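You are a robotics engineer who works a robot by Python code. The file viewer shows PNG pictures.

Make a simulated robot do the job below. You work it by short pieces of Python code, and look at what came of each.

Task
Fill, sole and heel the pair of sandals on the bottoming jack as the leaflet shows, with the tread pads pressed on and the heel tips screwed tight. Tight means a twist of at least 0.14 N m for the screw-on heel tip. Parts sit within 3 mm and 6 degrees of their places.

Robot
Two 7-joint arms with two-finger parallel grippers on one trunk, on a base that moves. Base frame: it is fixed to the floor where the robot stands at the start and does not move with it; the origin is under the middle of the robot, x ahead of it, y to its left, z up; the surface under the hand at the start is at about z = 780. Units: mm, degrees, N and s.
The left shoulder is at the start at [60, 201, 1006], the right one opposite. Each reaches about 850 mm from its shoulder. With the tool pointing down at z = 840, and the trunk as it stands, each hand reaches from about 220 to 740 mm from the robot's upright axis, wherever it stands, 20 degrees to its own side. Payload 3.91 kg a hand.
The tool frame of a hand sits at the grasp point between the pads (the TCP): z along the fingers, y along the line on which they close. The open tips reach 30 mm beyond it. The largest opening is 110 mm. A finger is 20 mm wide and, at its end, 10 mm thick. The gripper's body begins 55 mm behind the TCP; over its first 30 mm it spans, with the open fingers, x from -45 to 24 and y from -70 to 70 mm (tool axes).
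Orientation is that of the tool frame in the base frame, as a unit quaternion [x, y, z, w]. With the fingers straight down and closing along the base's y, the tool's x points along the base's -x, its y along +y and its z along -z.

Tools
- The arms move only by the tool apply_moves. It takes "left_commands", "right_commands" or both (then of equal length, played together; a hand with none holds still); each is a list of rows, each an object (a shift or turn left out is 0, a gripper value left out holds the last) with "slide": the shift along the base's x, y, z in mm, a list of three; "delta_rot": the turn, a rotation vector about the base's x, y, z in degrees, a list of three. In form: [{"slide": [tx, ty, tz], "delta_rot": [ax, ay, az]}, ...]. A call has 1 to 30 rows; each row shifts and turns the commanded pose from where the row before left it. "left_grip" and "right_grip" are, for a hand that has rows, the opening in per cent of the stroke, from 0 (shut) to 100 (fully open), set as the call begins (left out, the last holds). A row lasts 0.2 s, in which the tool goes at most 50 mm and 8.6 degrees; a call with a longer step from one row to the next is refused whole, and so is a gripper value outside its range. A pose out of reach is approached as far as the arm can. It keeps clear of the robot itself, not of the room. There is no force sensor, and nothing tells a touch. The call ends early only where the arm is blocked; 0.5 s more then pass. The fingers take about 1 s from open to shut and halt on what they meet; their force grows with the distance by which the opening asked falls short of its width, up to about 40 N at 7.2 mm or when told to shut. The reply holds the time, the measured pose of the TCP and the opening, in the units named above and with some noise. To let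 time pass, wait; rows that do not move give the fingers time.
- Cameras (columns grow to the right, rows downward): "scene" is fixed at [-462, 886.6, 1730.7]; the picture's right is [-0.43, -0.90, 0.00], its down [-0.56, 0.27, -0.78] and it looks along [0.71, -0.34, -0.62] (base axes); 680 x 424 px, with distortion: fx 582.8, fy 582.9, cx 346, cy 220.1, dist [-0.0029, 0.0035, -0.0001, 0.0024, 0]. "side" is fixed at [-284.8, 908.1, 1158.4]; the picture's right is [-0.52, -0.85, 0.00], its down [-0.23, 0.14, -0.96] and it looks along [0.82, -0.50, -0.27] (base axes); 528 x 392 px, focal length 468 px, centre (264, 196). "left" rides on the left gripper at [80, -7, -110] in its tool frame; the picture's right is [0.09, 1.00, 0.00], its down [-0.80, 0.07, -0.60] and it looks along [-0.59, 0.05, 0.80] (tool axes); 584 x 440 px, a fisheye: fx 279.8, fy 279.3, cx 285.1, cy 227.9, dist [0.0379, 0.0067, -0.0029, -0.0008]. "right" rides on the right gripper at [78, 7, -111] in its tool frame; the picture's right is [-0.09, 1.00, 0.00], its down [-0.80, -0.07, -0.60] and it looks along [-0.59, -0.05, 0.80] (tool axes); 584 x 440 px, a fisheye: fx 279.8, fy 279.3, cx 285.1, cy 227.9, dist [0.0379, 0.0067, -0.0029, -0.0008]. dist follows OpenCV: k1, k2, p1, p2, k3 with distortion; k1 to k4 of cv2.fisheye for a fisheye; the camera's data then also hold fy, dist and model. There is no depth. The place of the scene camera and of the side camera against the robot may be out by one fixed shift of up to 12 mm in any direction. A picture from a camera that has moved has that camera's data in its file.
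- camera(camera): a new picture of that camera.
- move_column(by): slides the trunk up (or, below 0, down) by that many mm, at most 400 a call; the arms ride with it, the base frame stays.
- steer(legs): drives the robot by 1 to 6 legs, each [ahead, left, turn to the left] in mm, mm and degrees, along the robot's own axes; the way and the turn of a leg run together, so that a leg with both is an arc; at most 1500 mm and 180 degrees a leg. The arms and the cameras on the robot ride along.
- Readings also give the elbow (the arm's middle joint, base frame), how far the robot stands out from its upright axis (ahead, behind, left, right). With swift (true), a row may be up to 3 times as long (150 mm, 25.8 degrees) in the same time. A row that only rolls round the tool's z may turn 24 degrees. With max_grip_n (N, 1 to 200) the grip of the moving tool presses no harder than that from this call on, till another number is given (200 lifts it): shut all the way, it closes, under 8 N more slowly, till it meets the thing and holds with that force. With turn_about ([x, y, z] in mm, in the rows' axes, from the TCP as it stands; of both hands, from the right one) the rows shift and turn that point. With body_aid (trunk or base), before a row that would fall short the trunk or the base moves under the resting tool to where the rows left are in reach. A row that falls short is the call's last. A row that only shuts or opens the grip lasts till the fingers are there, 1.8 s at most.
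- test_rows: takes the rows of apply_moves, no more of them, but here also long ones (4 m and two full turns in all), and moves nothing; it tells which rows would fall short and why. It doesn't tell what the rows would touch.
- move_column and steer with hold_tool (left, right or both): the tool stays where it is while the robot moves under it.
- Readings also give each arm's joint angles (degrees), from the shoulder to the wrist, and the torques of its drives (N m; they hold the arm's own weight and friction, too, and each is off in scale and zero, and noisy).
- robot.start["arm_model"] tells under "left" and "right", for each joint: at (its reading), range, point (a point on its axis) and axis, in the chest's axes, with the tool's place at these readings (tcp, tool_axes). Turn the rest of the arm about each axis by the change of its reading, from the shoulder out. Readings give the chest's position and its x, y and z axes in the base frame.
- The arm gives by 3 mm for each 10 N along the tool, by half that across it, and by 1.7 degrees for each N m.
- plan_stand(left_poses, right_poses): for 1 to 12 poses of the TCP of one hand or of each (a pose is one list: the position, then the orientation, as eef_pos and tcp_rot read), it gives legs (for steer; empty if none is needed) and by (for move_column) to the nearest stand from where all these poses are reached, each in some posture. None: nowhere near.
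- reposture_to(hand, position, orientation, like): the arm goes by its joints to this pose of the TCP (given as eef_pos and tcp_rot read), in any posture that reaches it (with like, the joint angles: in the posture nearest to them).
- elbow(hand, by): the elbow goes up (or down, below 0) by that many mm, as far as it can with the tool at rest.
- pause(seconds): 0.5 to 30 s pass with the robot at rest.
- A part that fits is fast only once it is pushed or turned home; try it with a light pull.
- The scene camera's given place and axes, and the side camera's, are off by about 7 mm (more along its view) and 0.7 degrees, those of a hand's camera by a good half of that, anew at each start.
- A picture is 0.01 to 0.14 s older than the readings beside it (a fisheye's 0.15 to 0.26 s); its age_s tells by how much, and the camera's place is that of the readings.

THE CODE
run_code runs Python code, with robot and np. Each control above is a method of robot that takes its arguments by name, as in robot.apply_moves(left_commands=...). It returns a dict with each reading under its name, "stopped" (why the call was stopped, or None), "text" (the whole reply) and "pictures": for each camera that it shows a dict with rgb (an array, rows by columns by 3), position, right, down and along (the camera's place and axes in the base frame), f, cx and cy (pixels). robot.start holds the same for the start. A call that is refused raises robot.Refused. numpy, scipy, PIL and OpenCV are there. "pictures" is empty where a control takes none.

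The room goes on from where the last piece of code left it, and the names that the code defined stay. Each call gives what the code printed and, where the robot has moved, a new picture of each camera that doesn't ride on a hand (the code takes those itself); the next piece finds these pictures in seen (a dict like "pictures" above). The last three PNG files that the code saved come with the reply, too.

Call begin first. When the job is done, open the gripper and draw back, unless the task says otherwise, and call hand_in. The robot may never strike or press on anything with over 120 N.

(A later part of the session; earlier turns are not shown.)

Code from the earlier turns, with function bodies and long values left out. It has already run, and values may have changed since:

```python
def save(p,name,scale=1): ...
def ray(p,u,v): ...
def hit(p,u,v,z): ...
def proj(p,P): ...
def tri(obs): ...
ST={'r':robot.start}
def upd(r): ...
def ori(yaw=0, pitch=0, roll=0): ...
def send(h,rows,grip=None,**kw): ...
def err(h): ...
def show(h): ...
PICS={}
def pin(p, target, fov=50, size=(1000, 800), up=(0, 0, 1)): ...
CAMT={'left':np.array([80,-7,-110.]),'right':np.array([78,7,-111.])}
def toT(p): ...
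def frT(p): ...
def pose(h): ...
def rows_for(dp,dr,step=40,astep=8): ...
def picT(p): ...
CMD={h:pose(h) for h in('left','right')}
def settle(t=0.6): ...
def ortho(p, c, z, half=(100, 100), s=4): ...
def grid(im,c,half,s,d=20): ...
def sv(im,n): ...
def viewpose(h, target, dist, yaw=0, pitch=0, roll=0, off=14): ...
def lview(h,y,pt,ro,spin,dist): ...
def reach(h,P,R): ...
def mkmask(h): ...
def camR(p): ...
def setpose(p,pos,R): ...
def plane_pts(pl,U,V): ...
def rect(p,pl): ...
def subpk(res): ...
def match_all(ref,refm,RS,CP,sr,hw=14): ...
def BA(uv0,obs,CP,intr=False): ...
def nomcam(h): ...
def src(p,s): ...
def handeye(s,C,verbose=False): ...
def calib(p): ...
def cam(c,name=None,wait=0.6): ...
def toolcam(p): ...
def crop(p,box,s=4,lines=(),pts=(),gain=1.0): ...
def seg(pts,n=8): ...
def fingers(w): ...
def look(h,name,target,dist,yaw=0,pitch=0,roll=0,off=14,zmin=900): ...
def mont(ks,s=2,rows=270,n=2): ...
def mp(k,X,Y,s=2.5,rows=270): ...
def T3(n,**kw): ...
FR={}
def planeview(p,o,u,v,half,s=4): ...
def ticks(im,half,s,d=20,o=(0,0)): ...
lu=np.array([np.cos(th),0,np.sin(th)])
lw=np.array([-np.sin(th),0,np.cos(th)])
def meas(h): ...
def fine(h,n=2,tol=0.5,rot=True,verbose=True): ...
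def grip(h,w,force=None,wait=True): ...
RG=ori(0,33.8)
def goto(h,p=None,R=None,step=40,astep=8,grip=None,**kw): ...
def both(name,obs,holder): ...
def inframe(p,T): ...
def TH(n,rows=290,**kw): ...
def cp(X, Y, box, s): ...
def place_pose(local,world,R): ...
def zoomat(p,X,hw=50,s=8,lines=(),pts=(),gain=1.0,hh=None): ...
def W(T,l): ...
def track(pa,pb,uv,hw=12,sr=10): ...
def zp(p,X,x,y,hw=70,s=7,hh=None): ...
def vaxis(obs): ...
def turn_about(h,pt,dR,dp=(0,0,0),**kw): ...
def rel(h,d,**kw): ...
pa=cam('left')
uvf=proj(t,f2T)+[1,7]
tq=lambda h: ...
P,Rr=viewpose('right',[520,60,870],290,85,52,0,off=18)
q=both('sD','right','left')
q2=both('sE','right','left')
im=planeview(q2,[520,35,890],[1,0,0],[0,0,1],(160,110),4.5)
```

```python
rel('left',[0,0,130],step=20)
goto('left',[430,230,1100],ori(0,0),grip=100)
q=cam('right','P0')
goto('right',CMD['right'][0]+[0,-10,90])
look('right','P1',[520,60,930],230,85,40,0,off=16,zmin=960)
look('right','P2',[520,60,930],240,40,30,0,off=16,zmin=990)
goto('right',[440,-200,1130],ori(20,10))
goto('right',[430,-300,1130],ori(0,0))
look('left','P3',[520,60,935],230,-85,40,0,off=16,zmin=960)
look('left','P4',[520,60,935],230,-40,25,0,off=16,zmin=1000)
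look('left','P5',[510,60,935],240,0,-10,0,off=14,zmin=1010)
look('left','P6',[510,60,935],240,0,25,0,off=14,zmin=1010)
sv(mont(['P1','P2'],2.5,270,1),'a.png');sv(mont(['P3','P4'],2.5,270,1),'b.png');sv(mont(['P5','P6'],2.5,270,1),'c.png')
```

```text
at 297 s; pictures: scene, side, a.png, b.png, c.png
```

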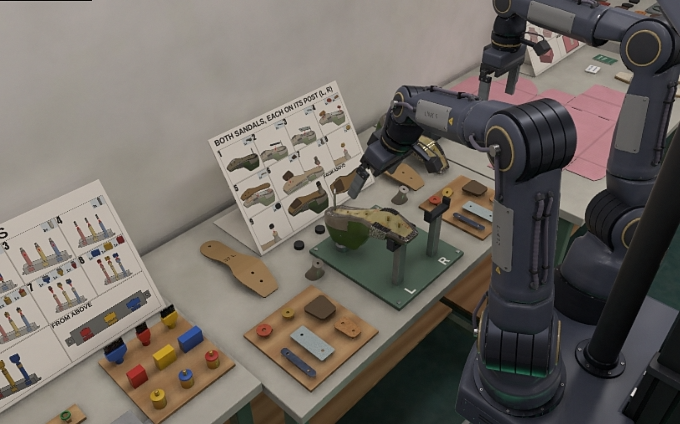

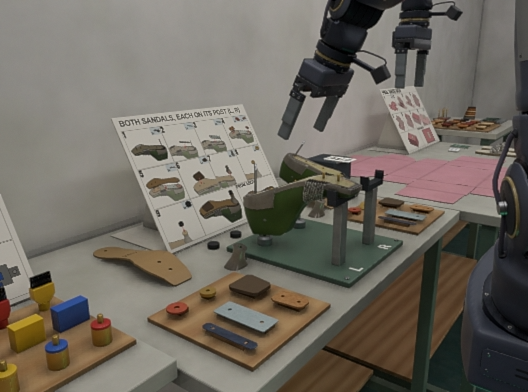

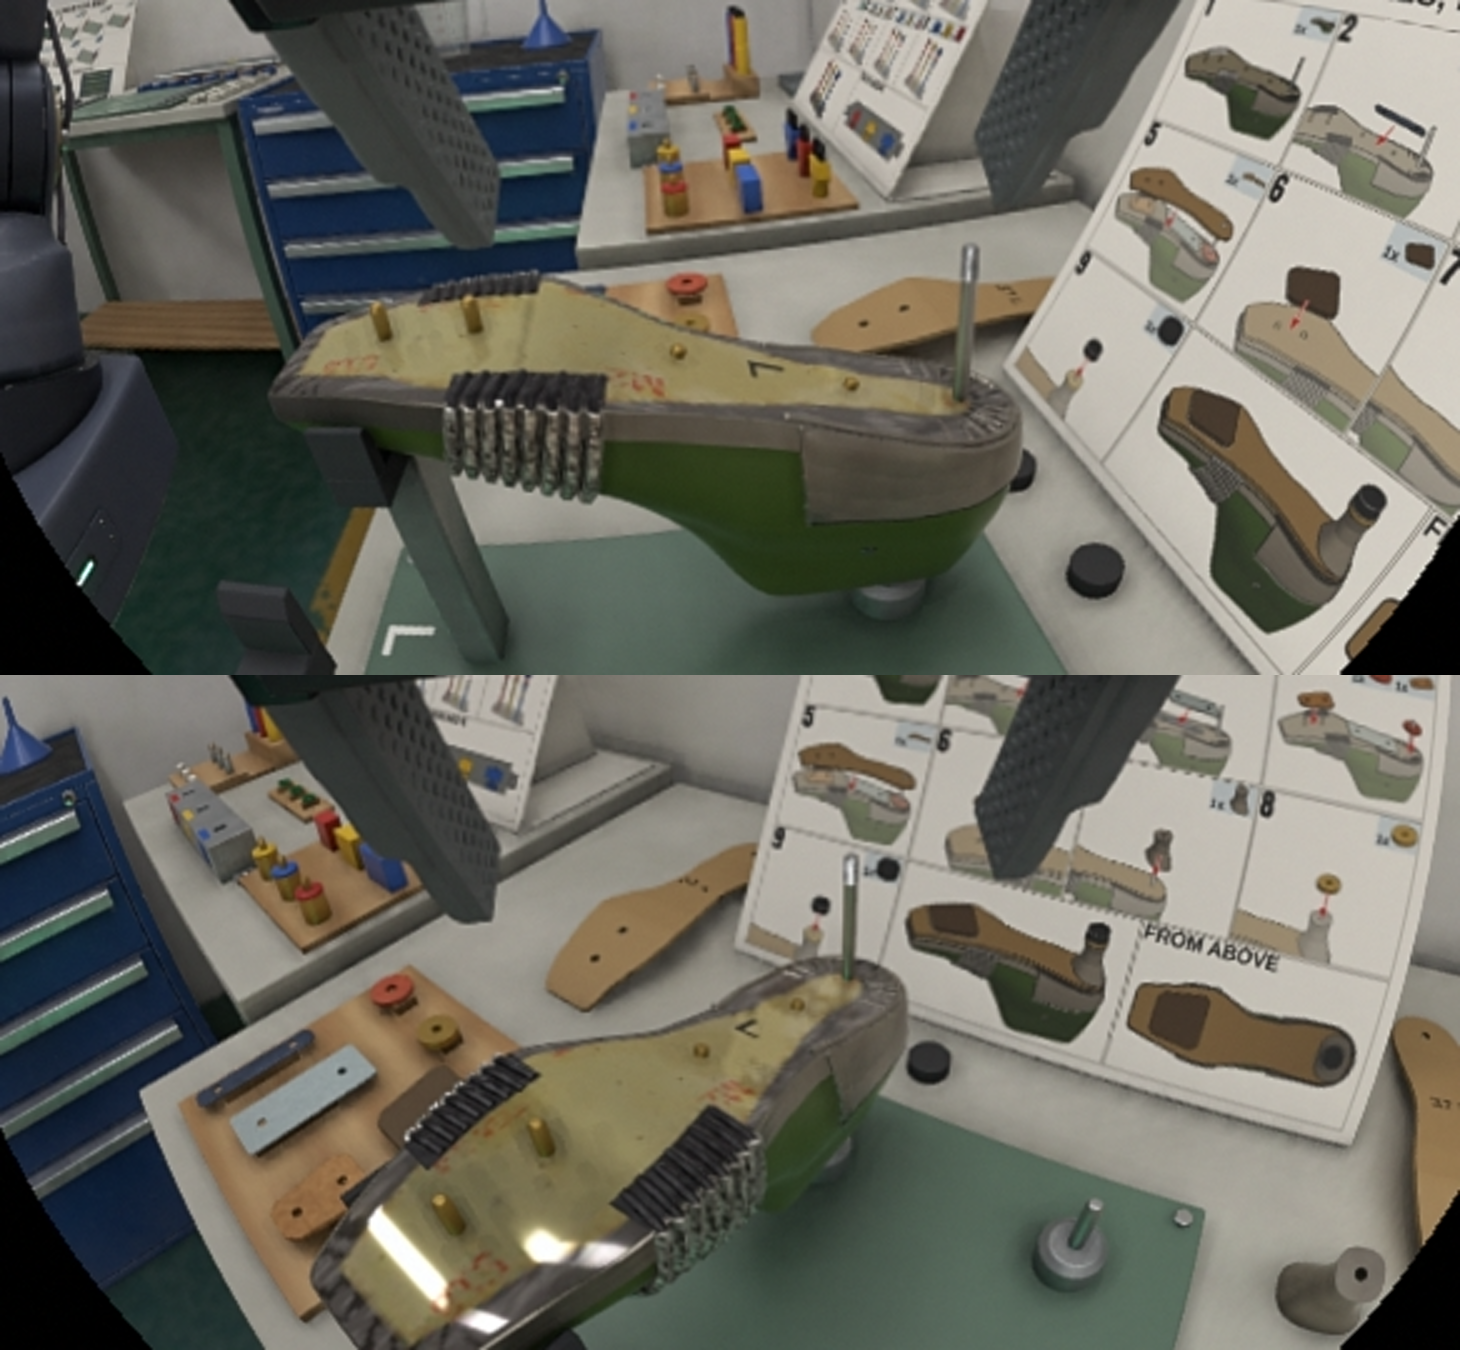

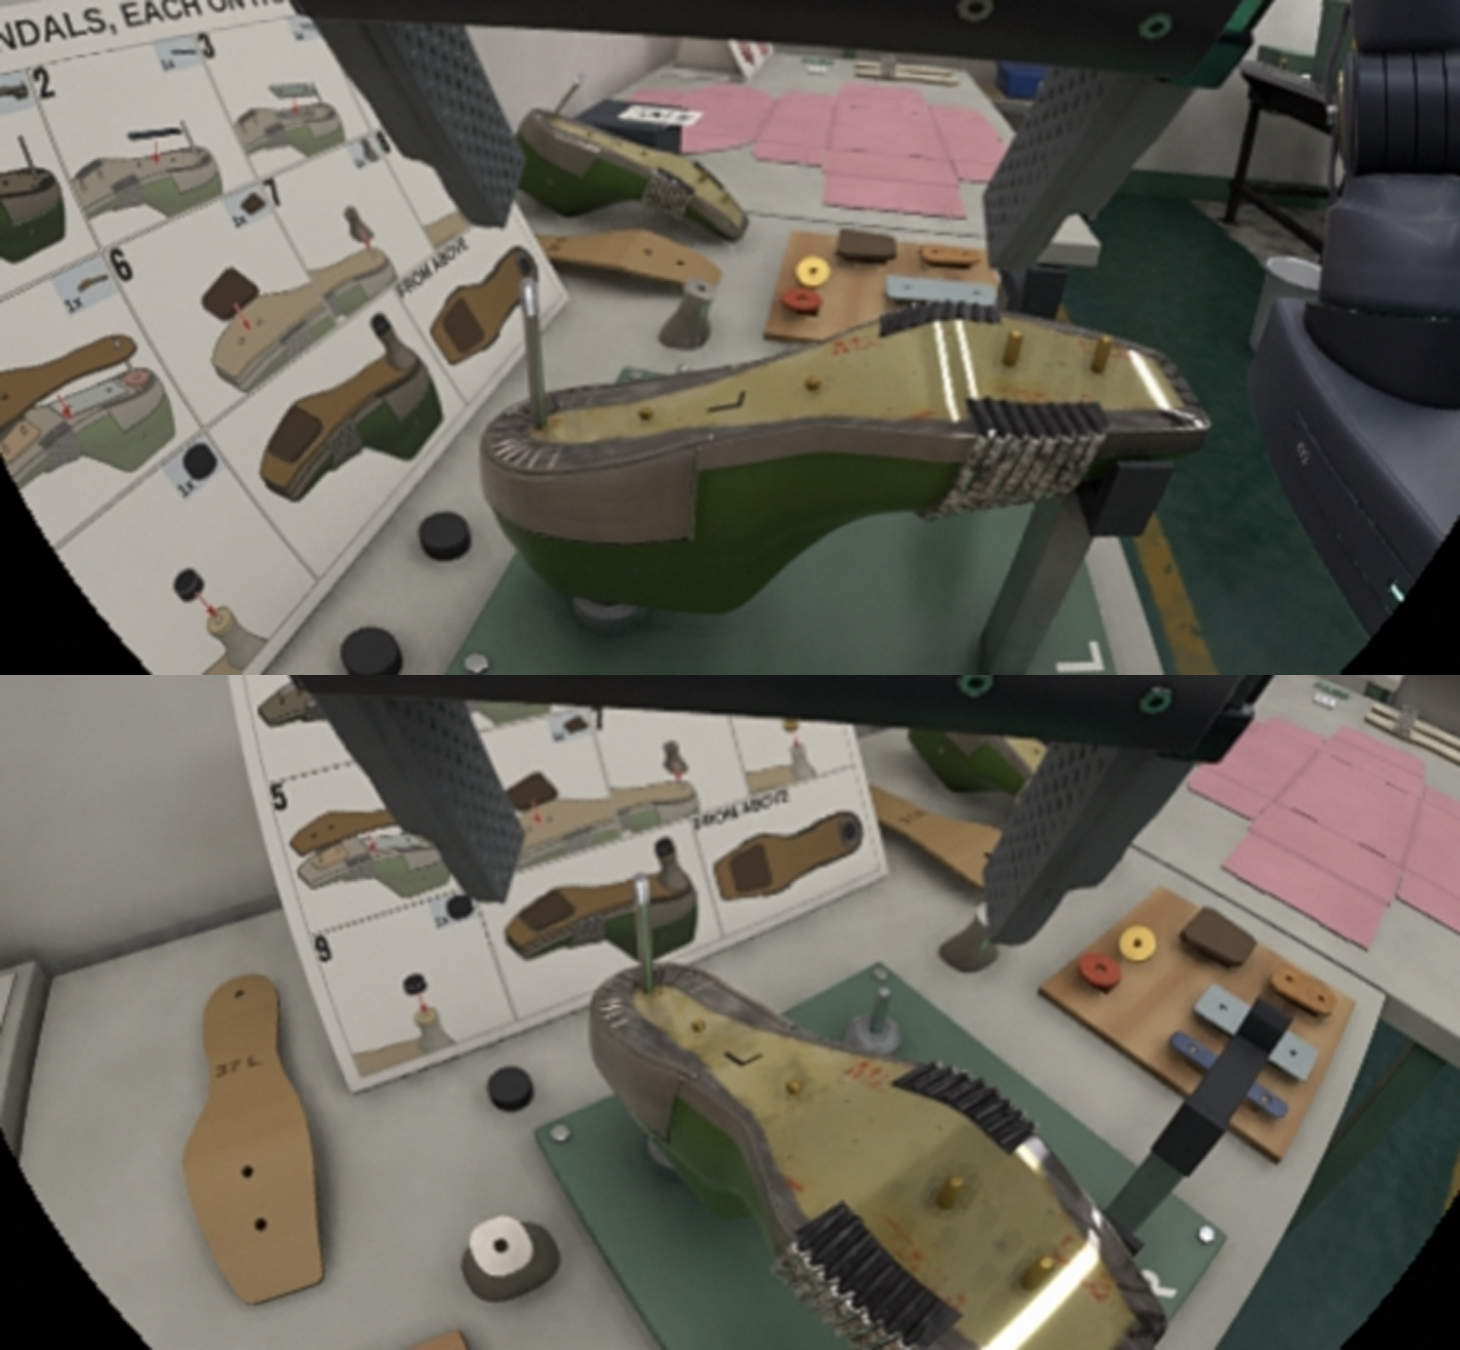

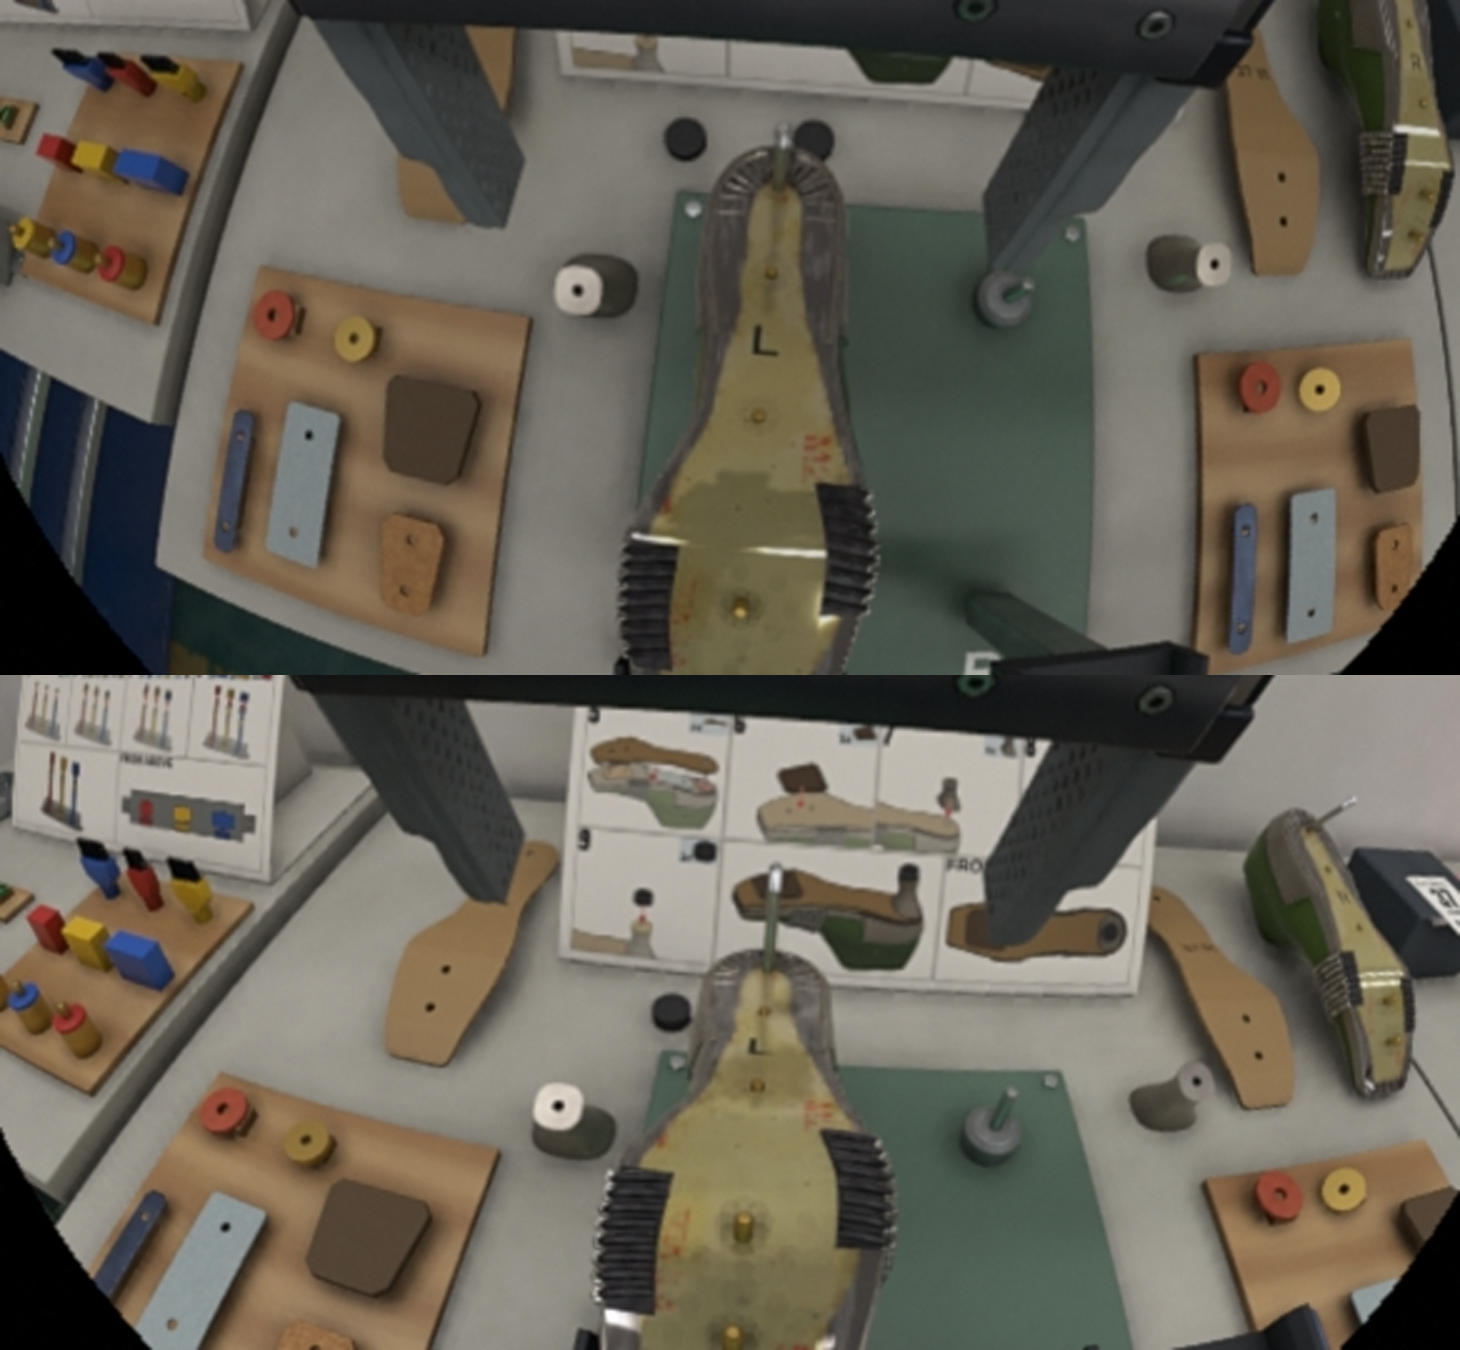

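```python
JL={}
JL['rod']=T3('rod',P1=(970,247),P2=(851,858),P3=(529,281),P4=(641,879),P5=(784,130),P6=(776,867))
JL['rodb']=T3('rodb',P1=(959,399),P2=(848,978),P3=(540,427),P4=(647,991),P6=(770,970))
JL['w2']=T3('w2',P1=(853,381),P2=(797,1003),P3=(644,412),P4=(698,1024),P5=(771,271),P6=(765,1010))
JL['w1']=T3('w1',P1=(680,349),P2=(701,1049),P3=(811,381),P4=(793,1084),P5=(758,414),P6=(758,1084))
JL['f2']=T3('f2',P1=(470,300),P2=(536,1123),P3=(1015,335),P4=(957,1181),P5=(740,611),P6=(744,1216))
JL['f1']=T3('f1',P1=(377,305),P2=(440,1200),P3=(1104,341),P4=(1047,1263),P6=(732,1332))
def patches(ks,pts,hw=14,s=8,lines=None,gain=1.3):
    rows=[]
    for i,X_ in enumerate(pts):
        rows.append(np.hstack([zoomat(PICS[k] if isinstance(k,str) else k,X_,hw,s,lines[i] if lines else (),[X_],gain)[:2*hw*s-2,:2*hw*s-2] for k in ks]))
    return np.vstack(rows)
sv(patches(['P1','P2','P3','P4','P5','P6'],list(JL.values()),12,10),'a.png')
```

```text
rod [600.69  60.6  957.09] [[1.0, -1.2], [0.3, -0.8], [0.1, -0.8], [-0.3, 2.0], [1.0, 0.2], [-0.4, 0.6]]
rodb [601.18  60.8  896.24] [[0.7, -0.6], [0.3, -1.1], [0.6, 0.4], [-0.1, 1.6], [0.8, 0.0]]
w2 [560.91  60.76 913.57] [[1.4, -1.1], [0.0, -0.9], [0.3, 0.0], [0.2, 1.5], [0.5, 0.1], [0.3, 0.6]]
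w1 [506.22  60.65 936.76] [[1.2, -0.4], [-0.0, -0.6], [0.2, -0.5], [-0.0, 1.3], [0.4, 0.2], [0.2, 0.6]]
f2 [445.82  60.48 961.08] [[0.9, 0.0], [-0.1, -0.6], [0.0, -0.2], [0.9, 1.5], [0.8, 0.0], [-0.3, -0.3]]
f1 [415.96  60.69 961.01] [[0.4, -0.1], [0.1, -0.4], [-0.7, -0.2], [0.9, 1.2], [0.2, 0.1]]
at 297 s; pictures: a.png
```

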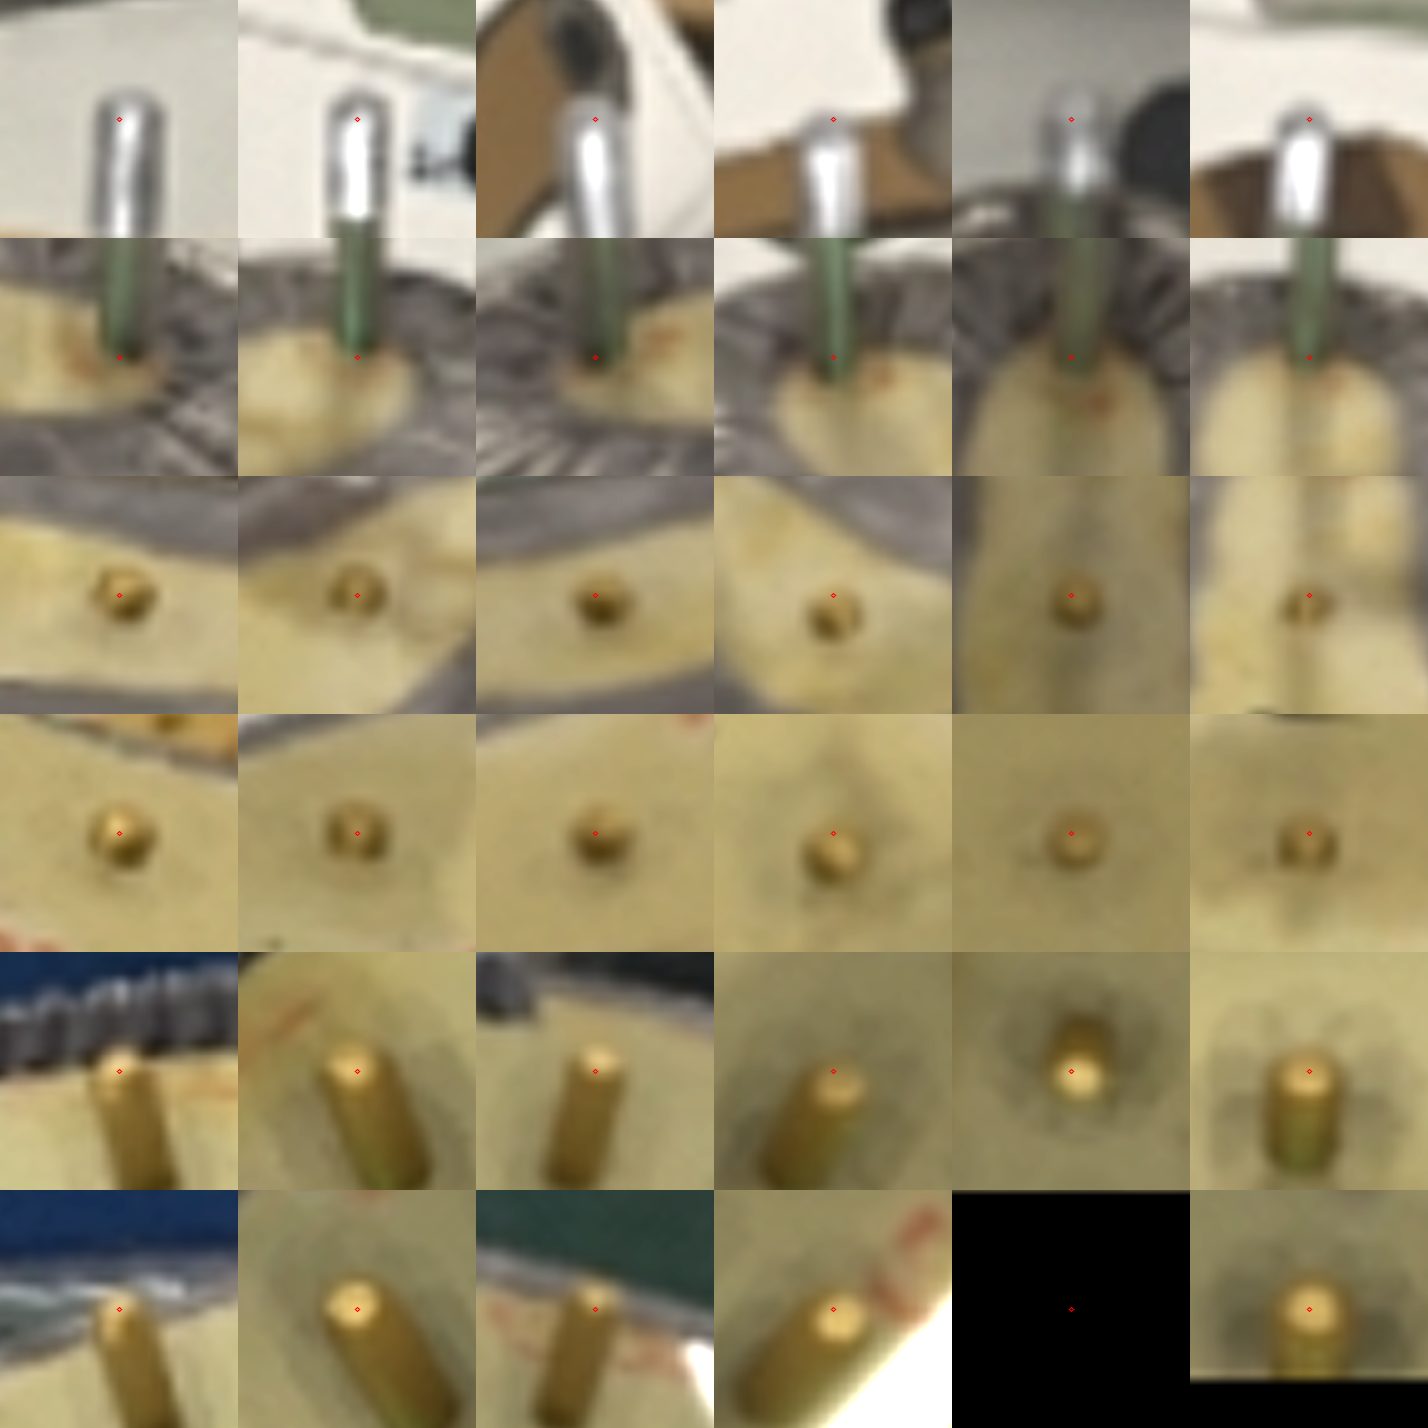

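```python
goto('left',[430,280,1130],ori(0,0))
GR=FR['f2']+lu*80-lw*47;GR[1]=-387.0
print(reach('right',GR+lw*110,RG))
goto('right',GR+lw*110,RG,grip=78/1.1); p=fine('right'); show('right')
sv(crop(p,(90,0,490,290),3.5,[seg([GR+[0,y,0]+lu*x-lw*30 for x,y in((10,-39),(-10,-39))]),seg([GR+[0,y,0]+lu*x-lw*30 for x,y in((10,39),(-10,39))])],list(FR.values()))[::-1,::-1].copy(),'a.png')
```

```text
(True, 'every row is in reach')
right fine err [-0.23 -0.37  0.06] [-0.25  0.    0.16]
right p [ 668.09 -387.45  937.9 ] err [ 0.06 -0.45 -0.38] [-0.2   0.1   0.14] w 77.9 q [-3.7, 43.7, -36.1, 69.1, 29.3, 36.1, -40.1]
at 304 s; pictures: scene, side, a.png
```

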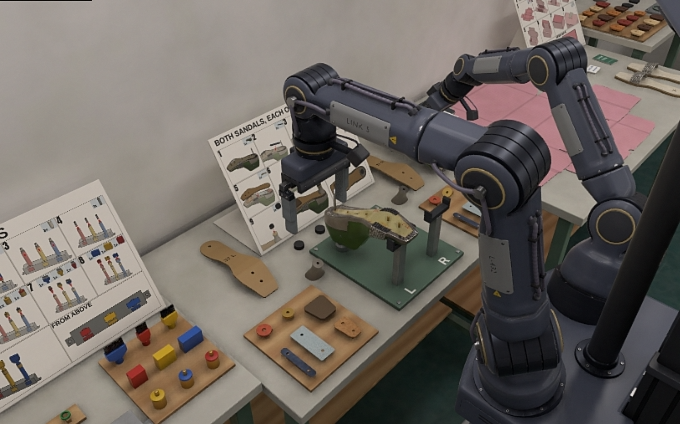

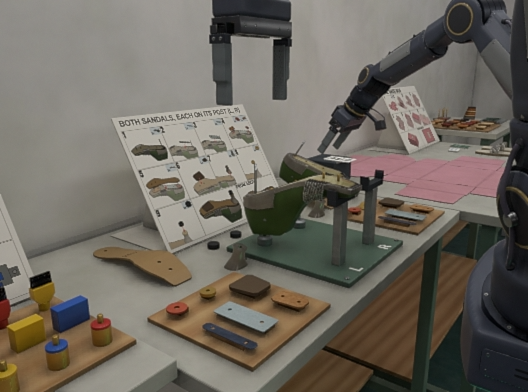

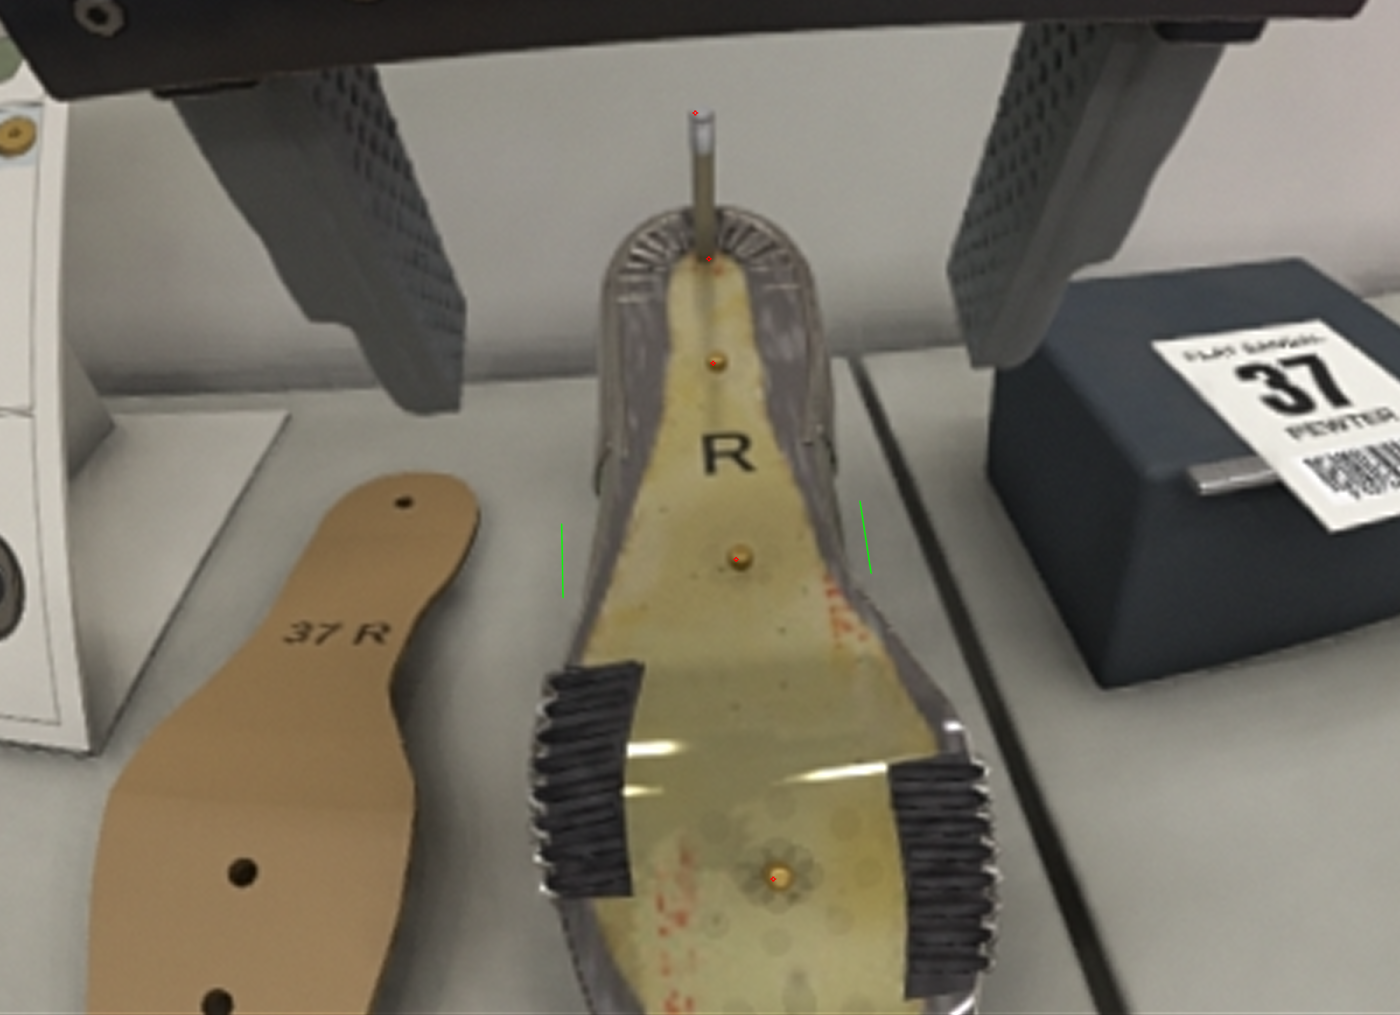

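```python
GR[1]=-387.6
goto('right',GR+lw*40,RG,step=25); fine('right',1)
goto('right',GR,RG,step=15); p0=cam('right','gR0'); print(p0['T'][0]-GR,tq('right'))
print(grip('right',0)); p1=cam('right','gR1'); print(p1['T'][0]-GR,p1['w'])
goto('right',GR+[0,0,25],RG,step=6); p2=cam('right','gR2',1.5); print(p2['w'],p2['T'][0]-CMD['right'][0],tq('right'))
sv(np.vstack([crop(q,(90,0,490,290),2)[::-1,::-1] for q in(p0,p1,p2)]),'a.png')
```

```text
right fine err [-0.78 -0.35  0.51] [-0.11  0.06 -0.41]
[-0.22 -0.75  0.06] [ -7.18 -17.91  -0.42  -4.31   0.32  -0.47   0.  ]
59.7
[-1.3   0.02 -0.36] 59.7
59.7 [-0.84  0.58  0.14] [ -8.3  -21.17  -0.5   -6.95   0.51  -1.04   0.02]
at 313 s; pictures: scene, side, a.png
```

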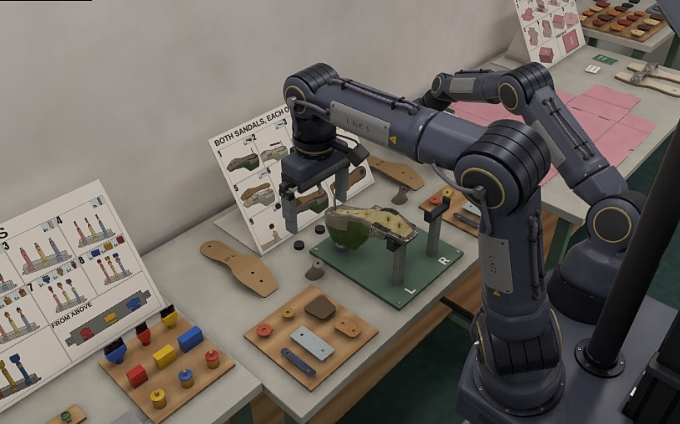

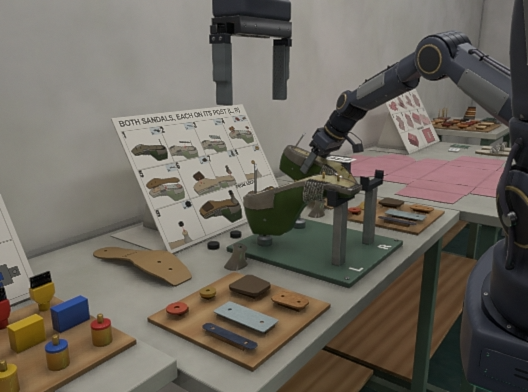

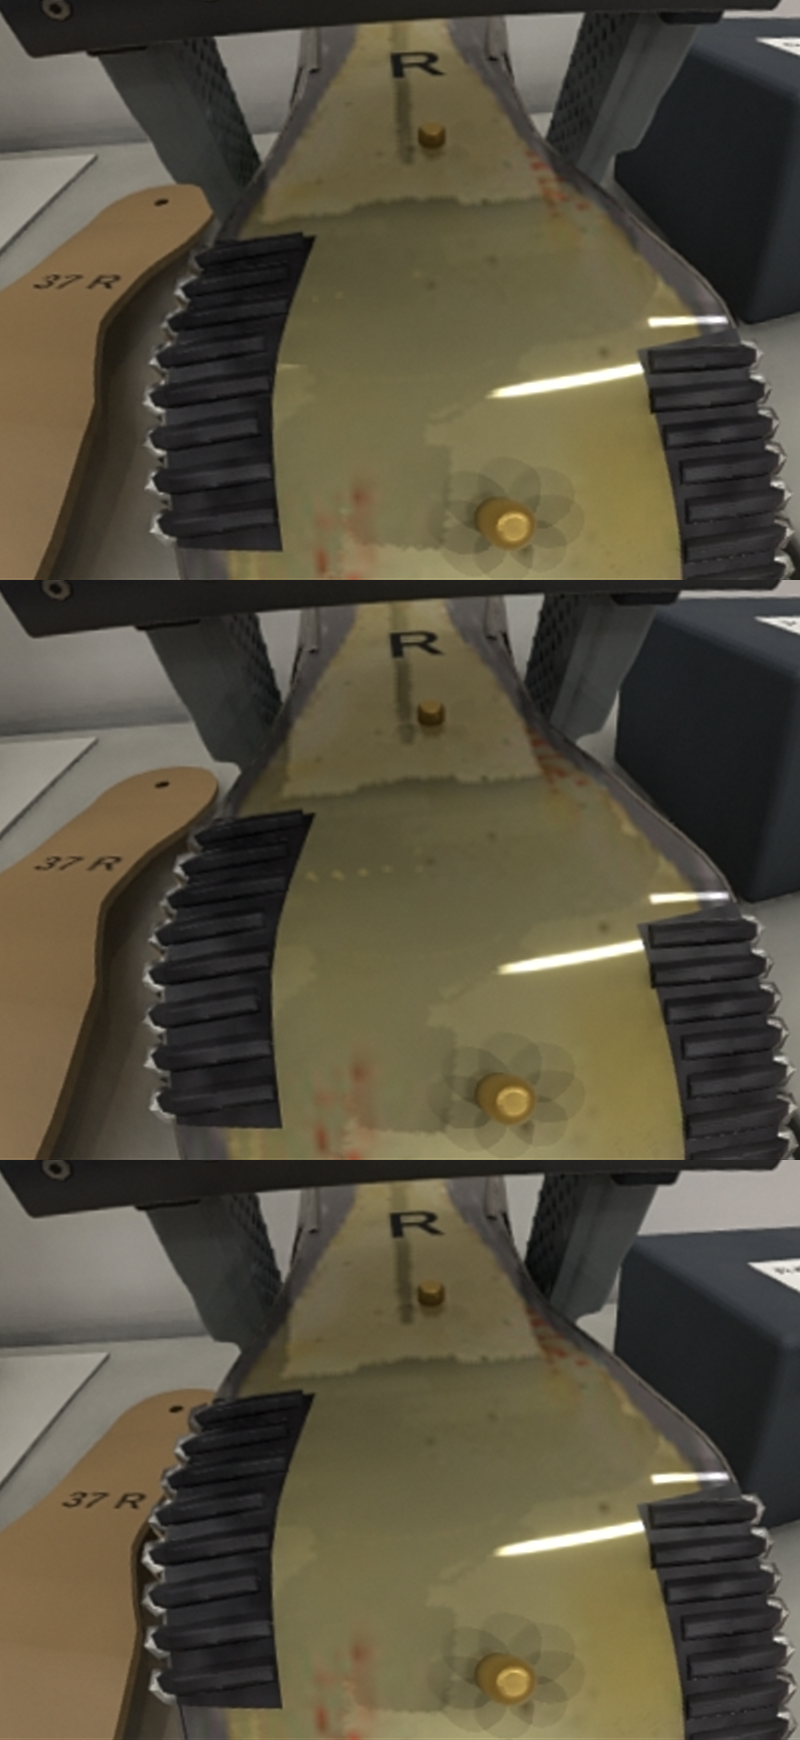

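```python
goto('right',[680,-380,960],RG,step=15)
goto('right',[520,-330,1100],ori(0,-1.9),step=20,astep=3)
goto('right',[470,-110,1220],ori(0,-1.9),step=20,astep=3); p3=cam('right','gR3')
P,Rr=viewpose('left',[530,-50,1130],270,-60,80,0,off=20);print(P,P+Rr.apply(CAMT['left']),reach('left',P,Rr))
goto('left',P+[-20,90,10],Rr);goto('left',P,Rr); show('left');print(toT(ST['r']['left_elbow']))
for i,(P_,y,ro) in enumerate([([470,-100,1220],0,25),([470,-110,1230],45,15),([480,-120,1230],-35,25)]):
    goto('right',P_,ori(y,-1.9,ro),step=20,astep=4); both('uR%d'%i,'left','right')
goto('right',[470,-110,1200],ori(0,-1.9),step=20,astep=4)
sv(mont(['uR0','uR1'],2.5,rows=270,n=1),'a.png');sv(mont(['uR2'],2.5,rows=270,n=1),'b.png')
```

```text
[ 464.22   77.93 1142.8 ] [ 397.05  180.27 1083.11] (True, 'every row is in reach')
left p [ 464.31   80.42 1144.6 ] err [0.09 2.49 1.8 ] [-0.01  0.28  0.14] w 110.1 q [-111.8, -31.5, -87.9, 114.6, 30.0, 19.2, -82.4]
[ 127.89  455.29 1222.3 ]
clock: 330.2
left_eef_pos: [368.8, 407.6, 1144.7]
left_tcp_rot: [0.25, 0.725, -0.212, 0.606]
left_gripper_width: 110.1
left_joint angles: [-111.7, -31.5, -87.8, 114.7, 29.9, 19.2, -82.5]
left_joint torques: [-4.1, 9.79, 4.56, -4.15, 0.51, -0.01, -0.05]
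left_elbow: [-83.5, 631.9, 1219.5]
right_eef_pos: [442.4, 235.2, 1225.2]
right_tcp_rot: [-0.398, 0.902, 0.15, -0.071]
right_gripper_width: 59.7
right_joint angles: [-21.4, 30.0, 0.7, 44.1, 0.2, 114.9, -2.5]
right_joint torques: [-5.79, -11.72, 1.94, -5.4, 0.73, 0.13, -0.04]
right_elbow: [259.1, 18.0, 1302.3]
right hand out of reach, approached as far as the arm can: row 8 (row 8: joint 6 at its end (1 is at the shoulder); short by 2.0 mm and 4.0 degrees)
right joints allow a turn about the tool's z of: [180.0, -170.0]
trunk travel left (down, up): [-450.0, 140.0]
robot x, y, heading: [-33.0, 161.4, 21.5]
stands out: [553.0, 287.0, 537.0, 315.0]
chest position: [-30.3, 164.6, 1006.0]
chest axes: [[0.9298, 0.368, -0.002], [-0.368, 0.9298, -0.0005], [0.0017, 0.0012, 1.0]]
Traceback (most recent call last):
  File "code44", line 8, in <module>
    goto('right',P_,ori(y,-1.9,ro),step=20,astep=4); both('uR%d'%i,'left','right')
    ~~~~^^^^^^^^^^^^^^^^^^^^^^^^^^^^^^^^^^^^^^^^^^^
  File "code30", line 9, in goto
    print(r['text']); settle(); CMD[h]=pose(h); raise RuntimeError('short %s %s'%e)
                                                ^^^^^^^^^^^^^^^^^^^^^^^^^^^^^^^^^^^
RuntimeError: short [-0.85  3.52 -4.8 ] [  4.17   1.25 -18.97]
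at 331 s; pictures: scene, side
```

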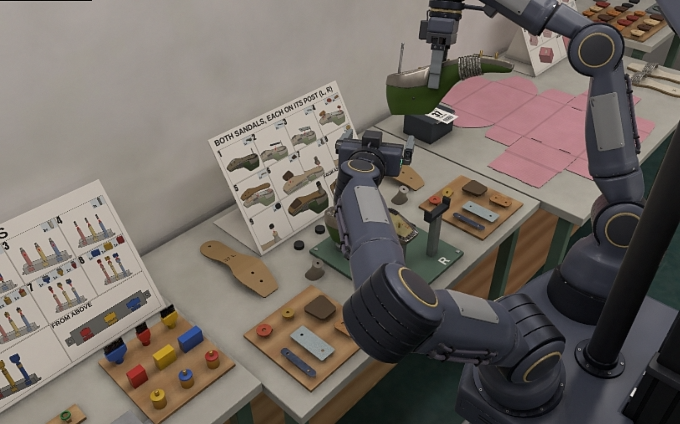

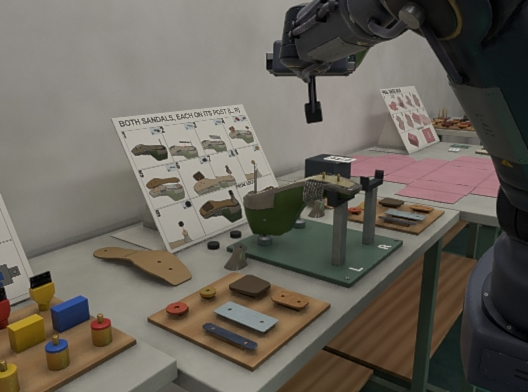

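```python
both('uR1','left','right')
P_,R_=[480,-120,1215],ori(-35,-1.9,25);print(reach('right',P_,R_))
goto('right',P_,R_,step=20,astep=4); both('uR2','left','right')
goto('right',[470,-110,1180],ori(0,-1.9),step=20,astep=4); both('uR3','left','right')
sv(mont(['uR0','uR1'],2.5,rows=270,n=1),'a.png');sv(mont(['uR2','uR3'],2.5,rows=270,n=1),'b.png')
t=toolcam(PICS['gR3']);uvf=cp(513,1680-1160,(90,0,490,290),2);uvw=cp(431,1289-1160,(90,0,490,290),2)
ref=PICS['gR2']
for nm,pb in [('gR3',PICS['gR3'])]+[(k,PICS[k]['other']) for k in('uR0','uR1','uR2','uR3')]:
    print(nm,[track(ref,pb,uv) for uv in(uvf,uvw,(355,20),(335,170))])
```

```text
(True, 'every row is in reach')
gR3 [array([-0.26,  0.54,  0.71]), array([ 0.03, -0.02,  0.85]), array([0.17, 1.  , 0.97]), array([-0.02,  0.79,  0.99])]
uR0 [array([8.07, 0.18, 0.61]), array([0.17, 0.06, 0.71]), array([0.27, 1.43, 0.93]), array([-0.02,  1.17,  0.98])]
uR1 [None, array([0.11, 1.12, 0.93]), array([0.39, 1.89, 0.96]), array([0.1 , 1.33, 0.98])]
uR2 [array([1.14, 1.86, 0.82]), array([0.08, 0.57, 0.72]), array([0.86, 2.38, 0.9 ]), array([-0.02,  1.75,  0.97])]
uR3 [array([0.28, 2.45, 0.63]), array([0.14, 0.8 , 0.86]), array([0.74, 2.38, 0.96]), array([0.1 , 1.97, 0.98])]
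at 339 s; pictures: scene, side, a.png, b.png
```

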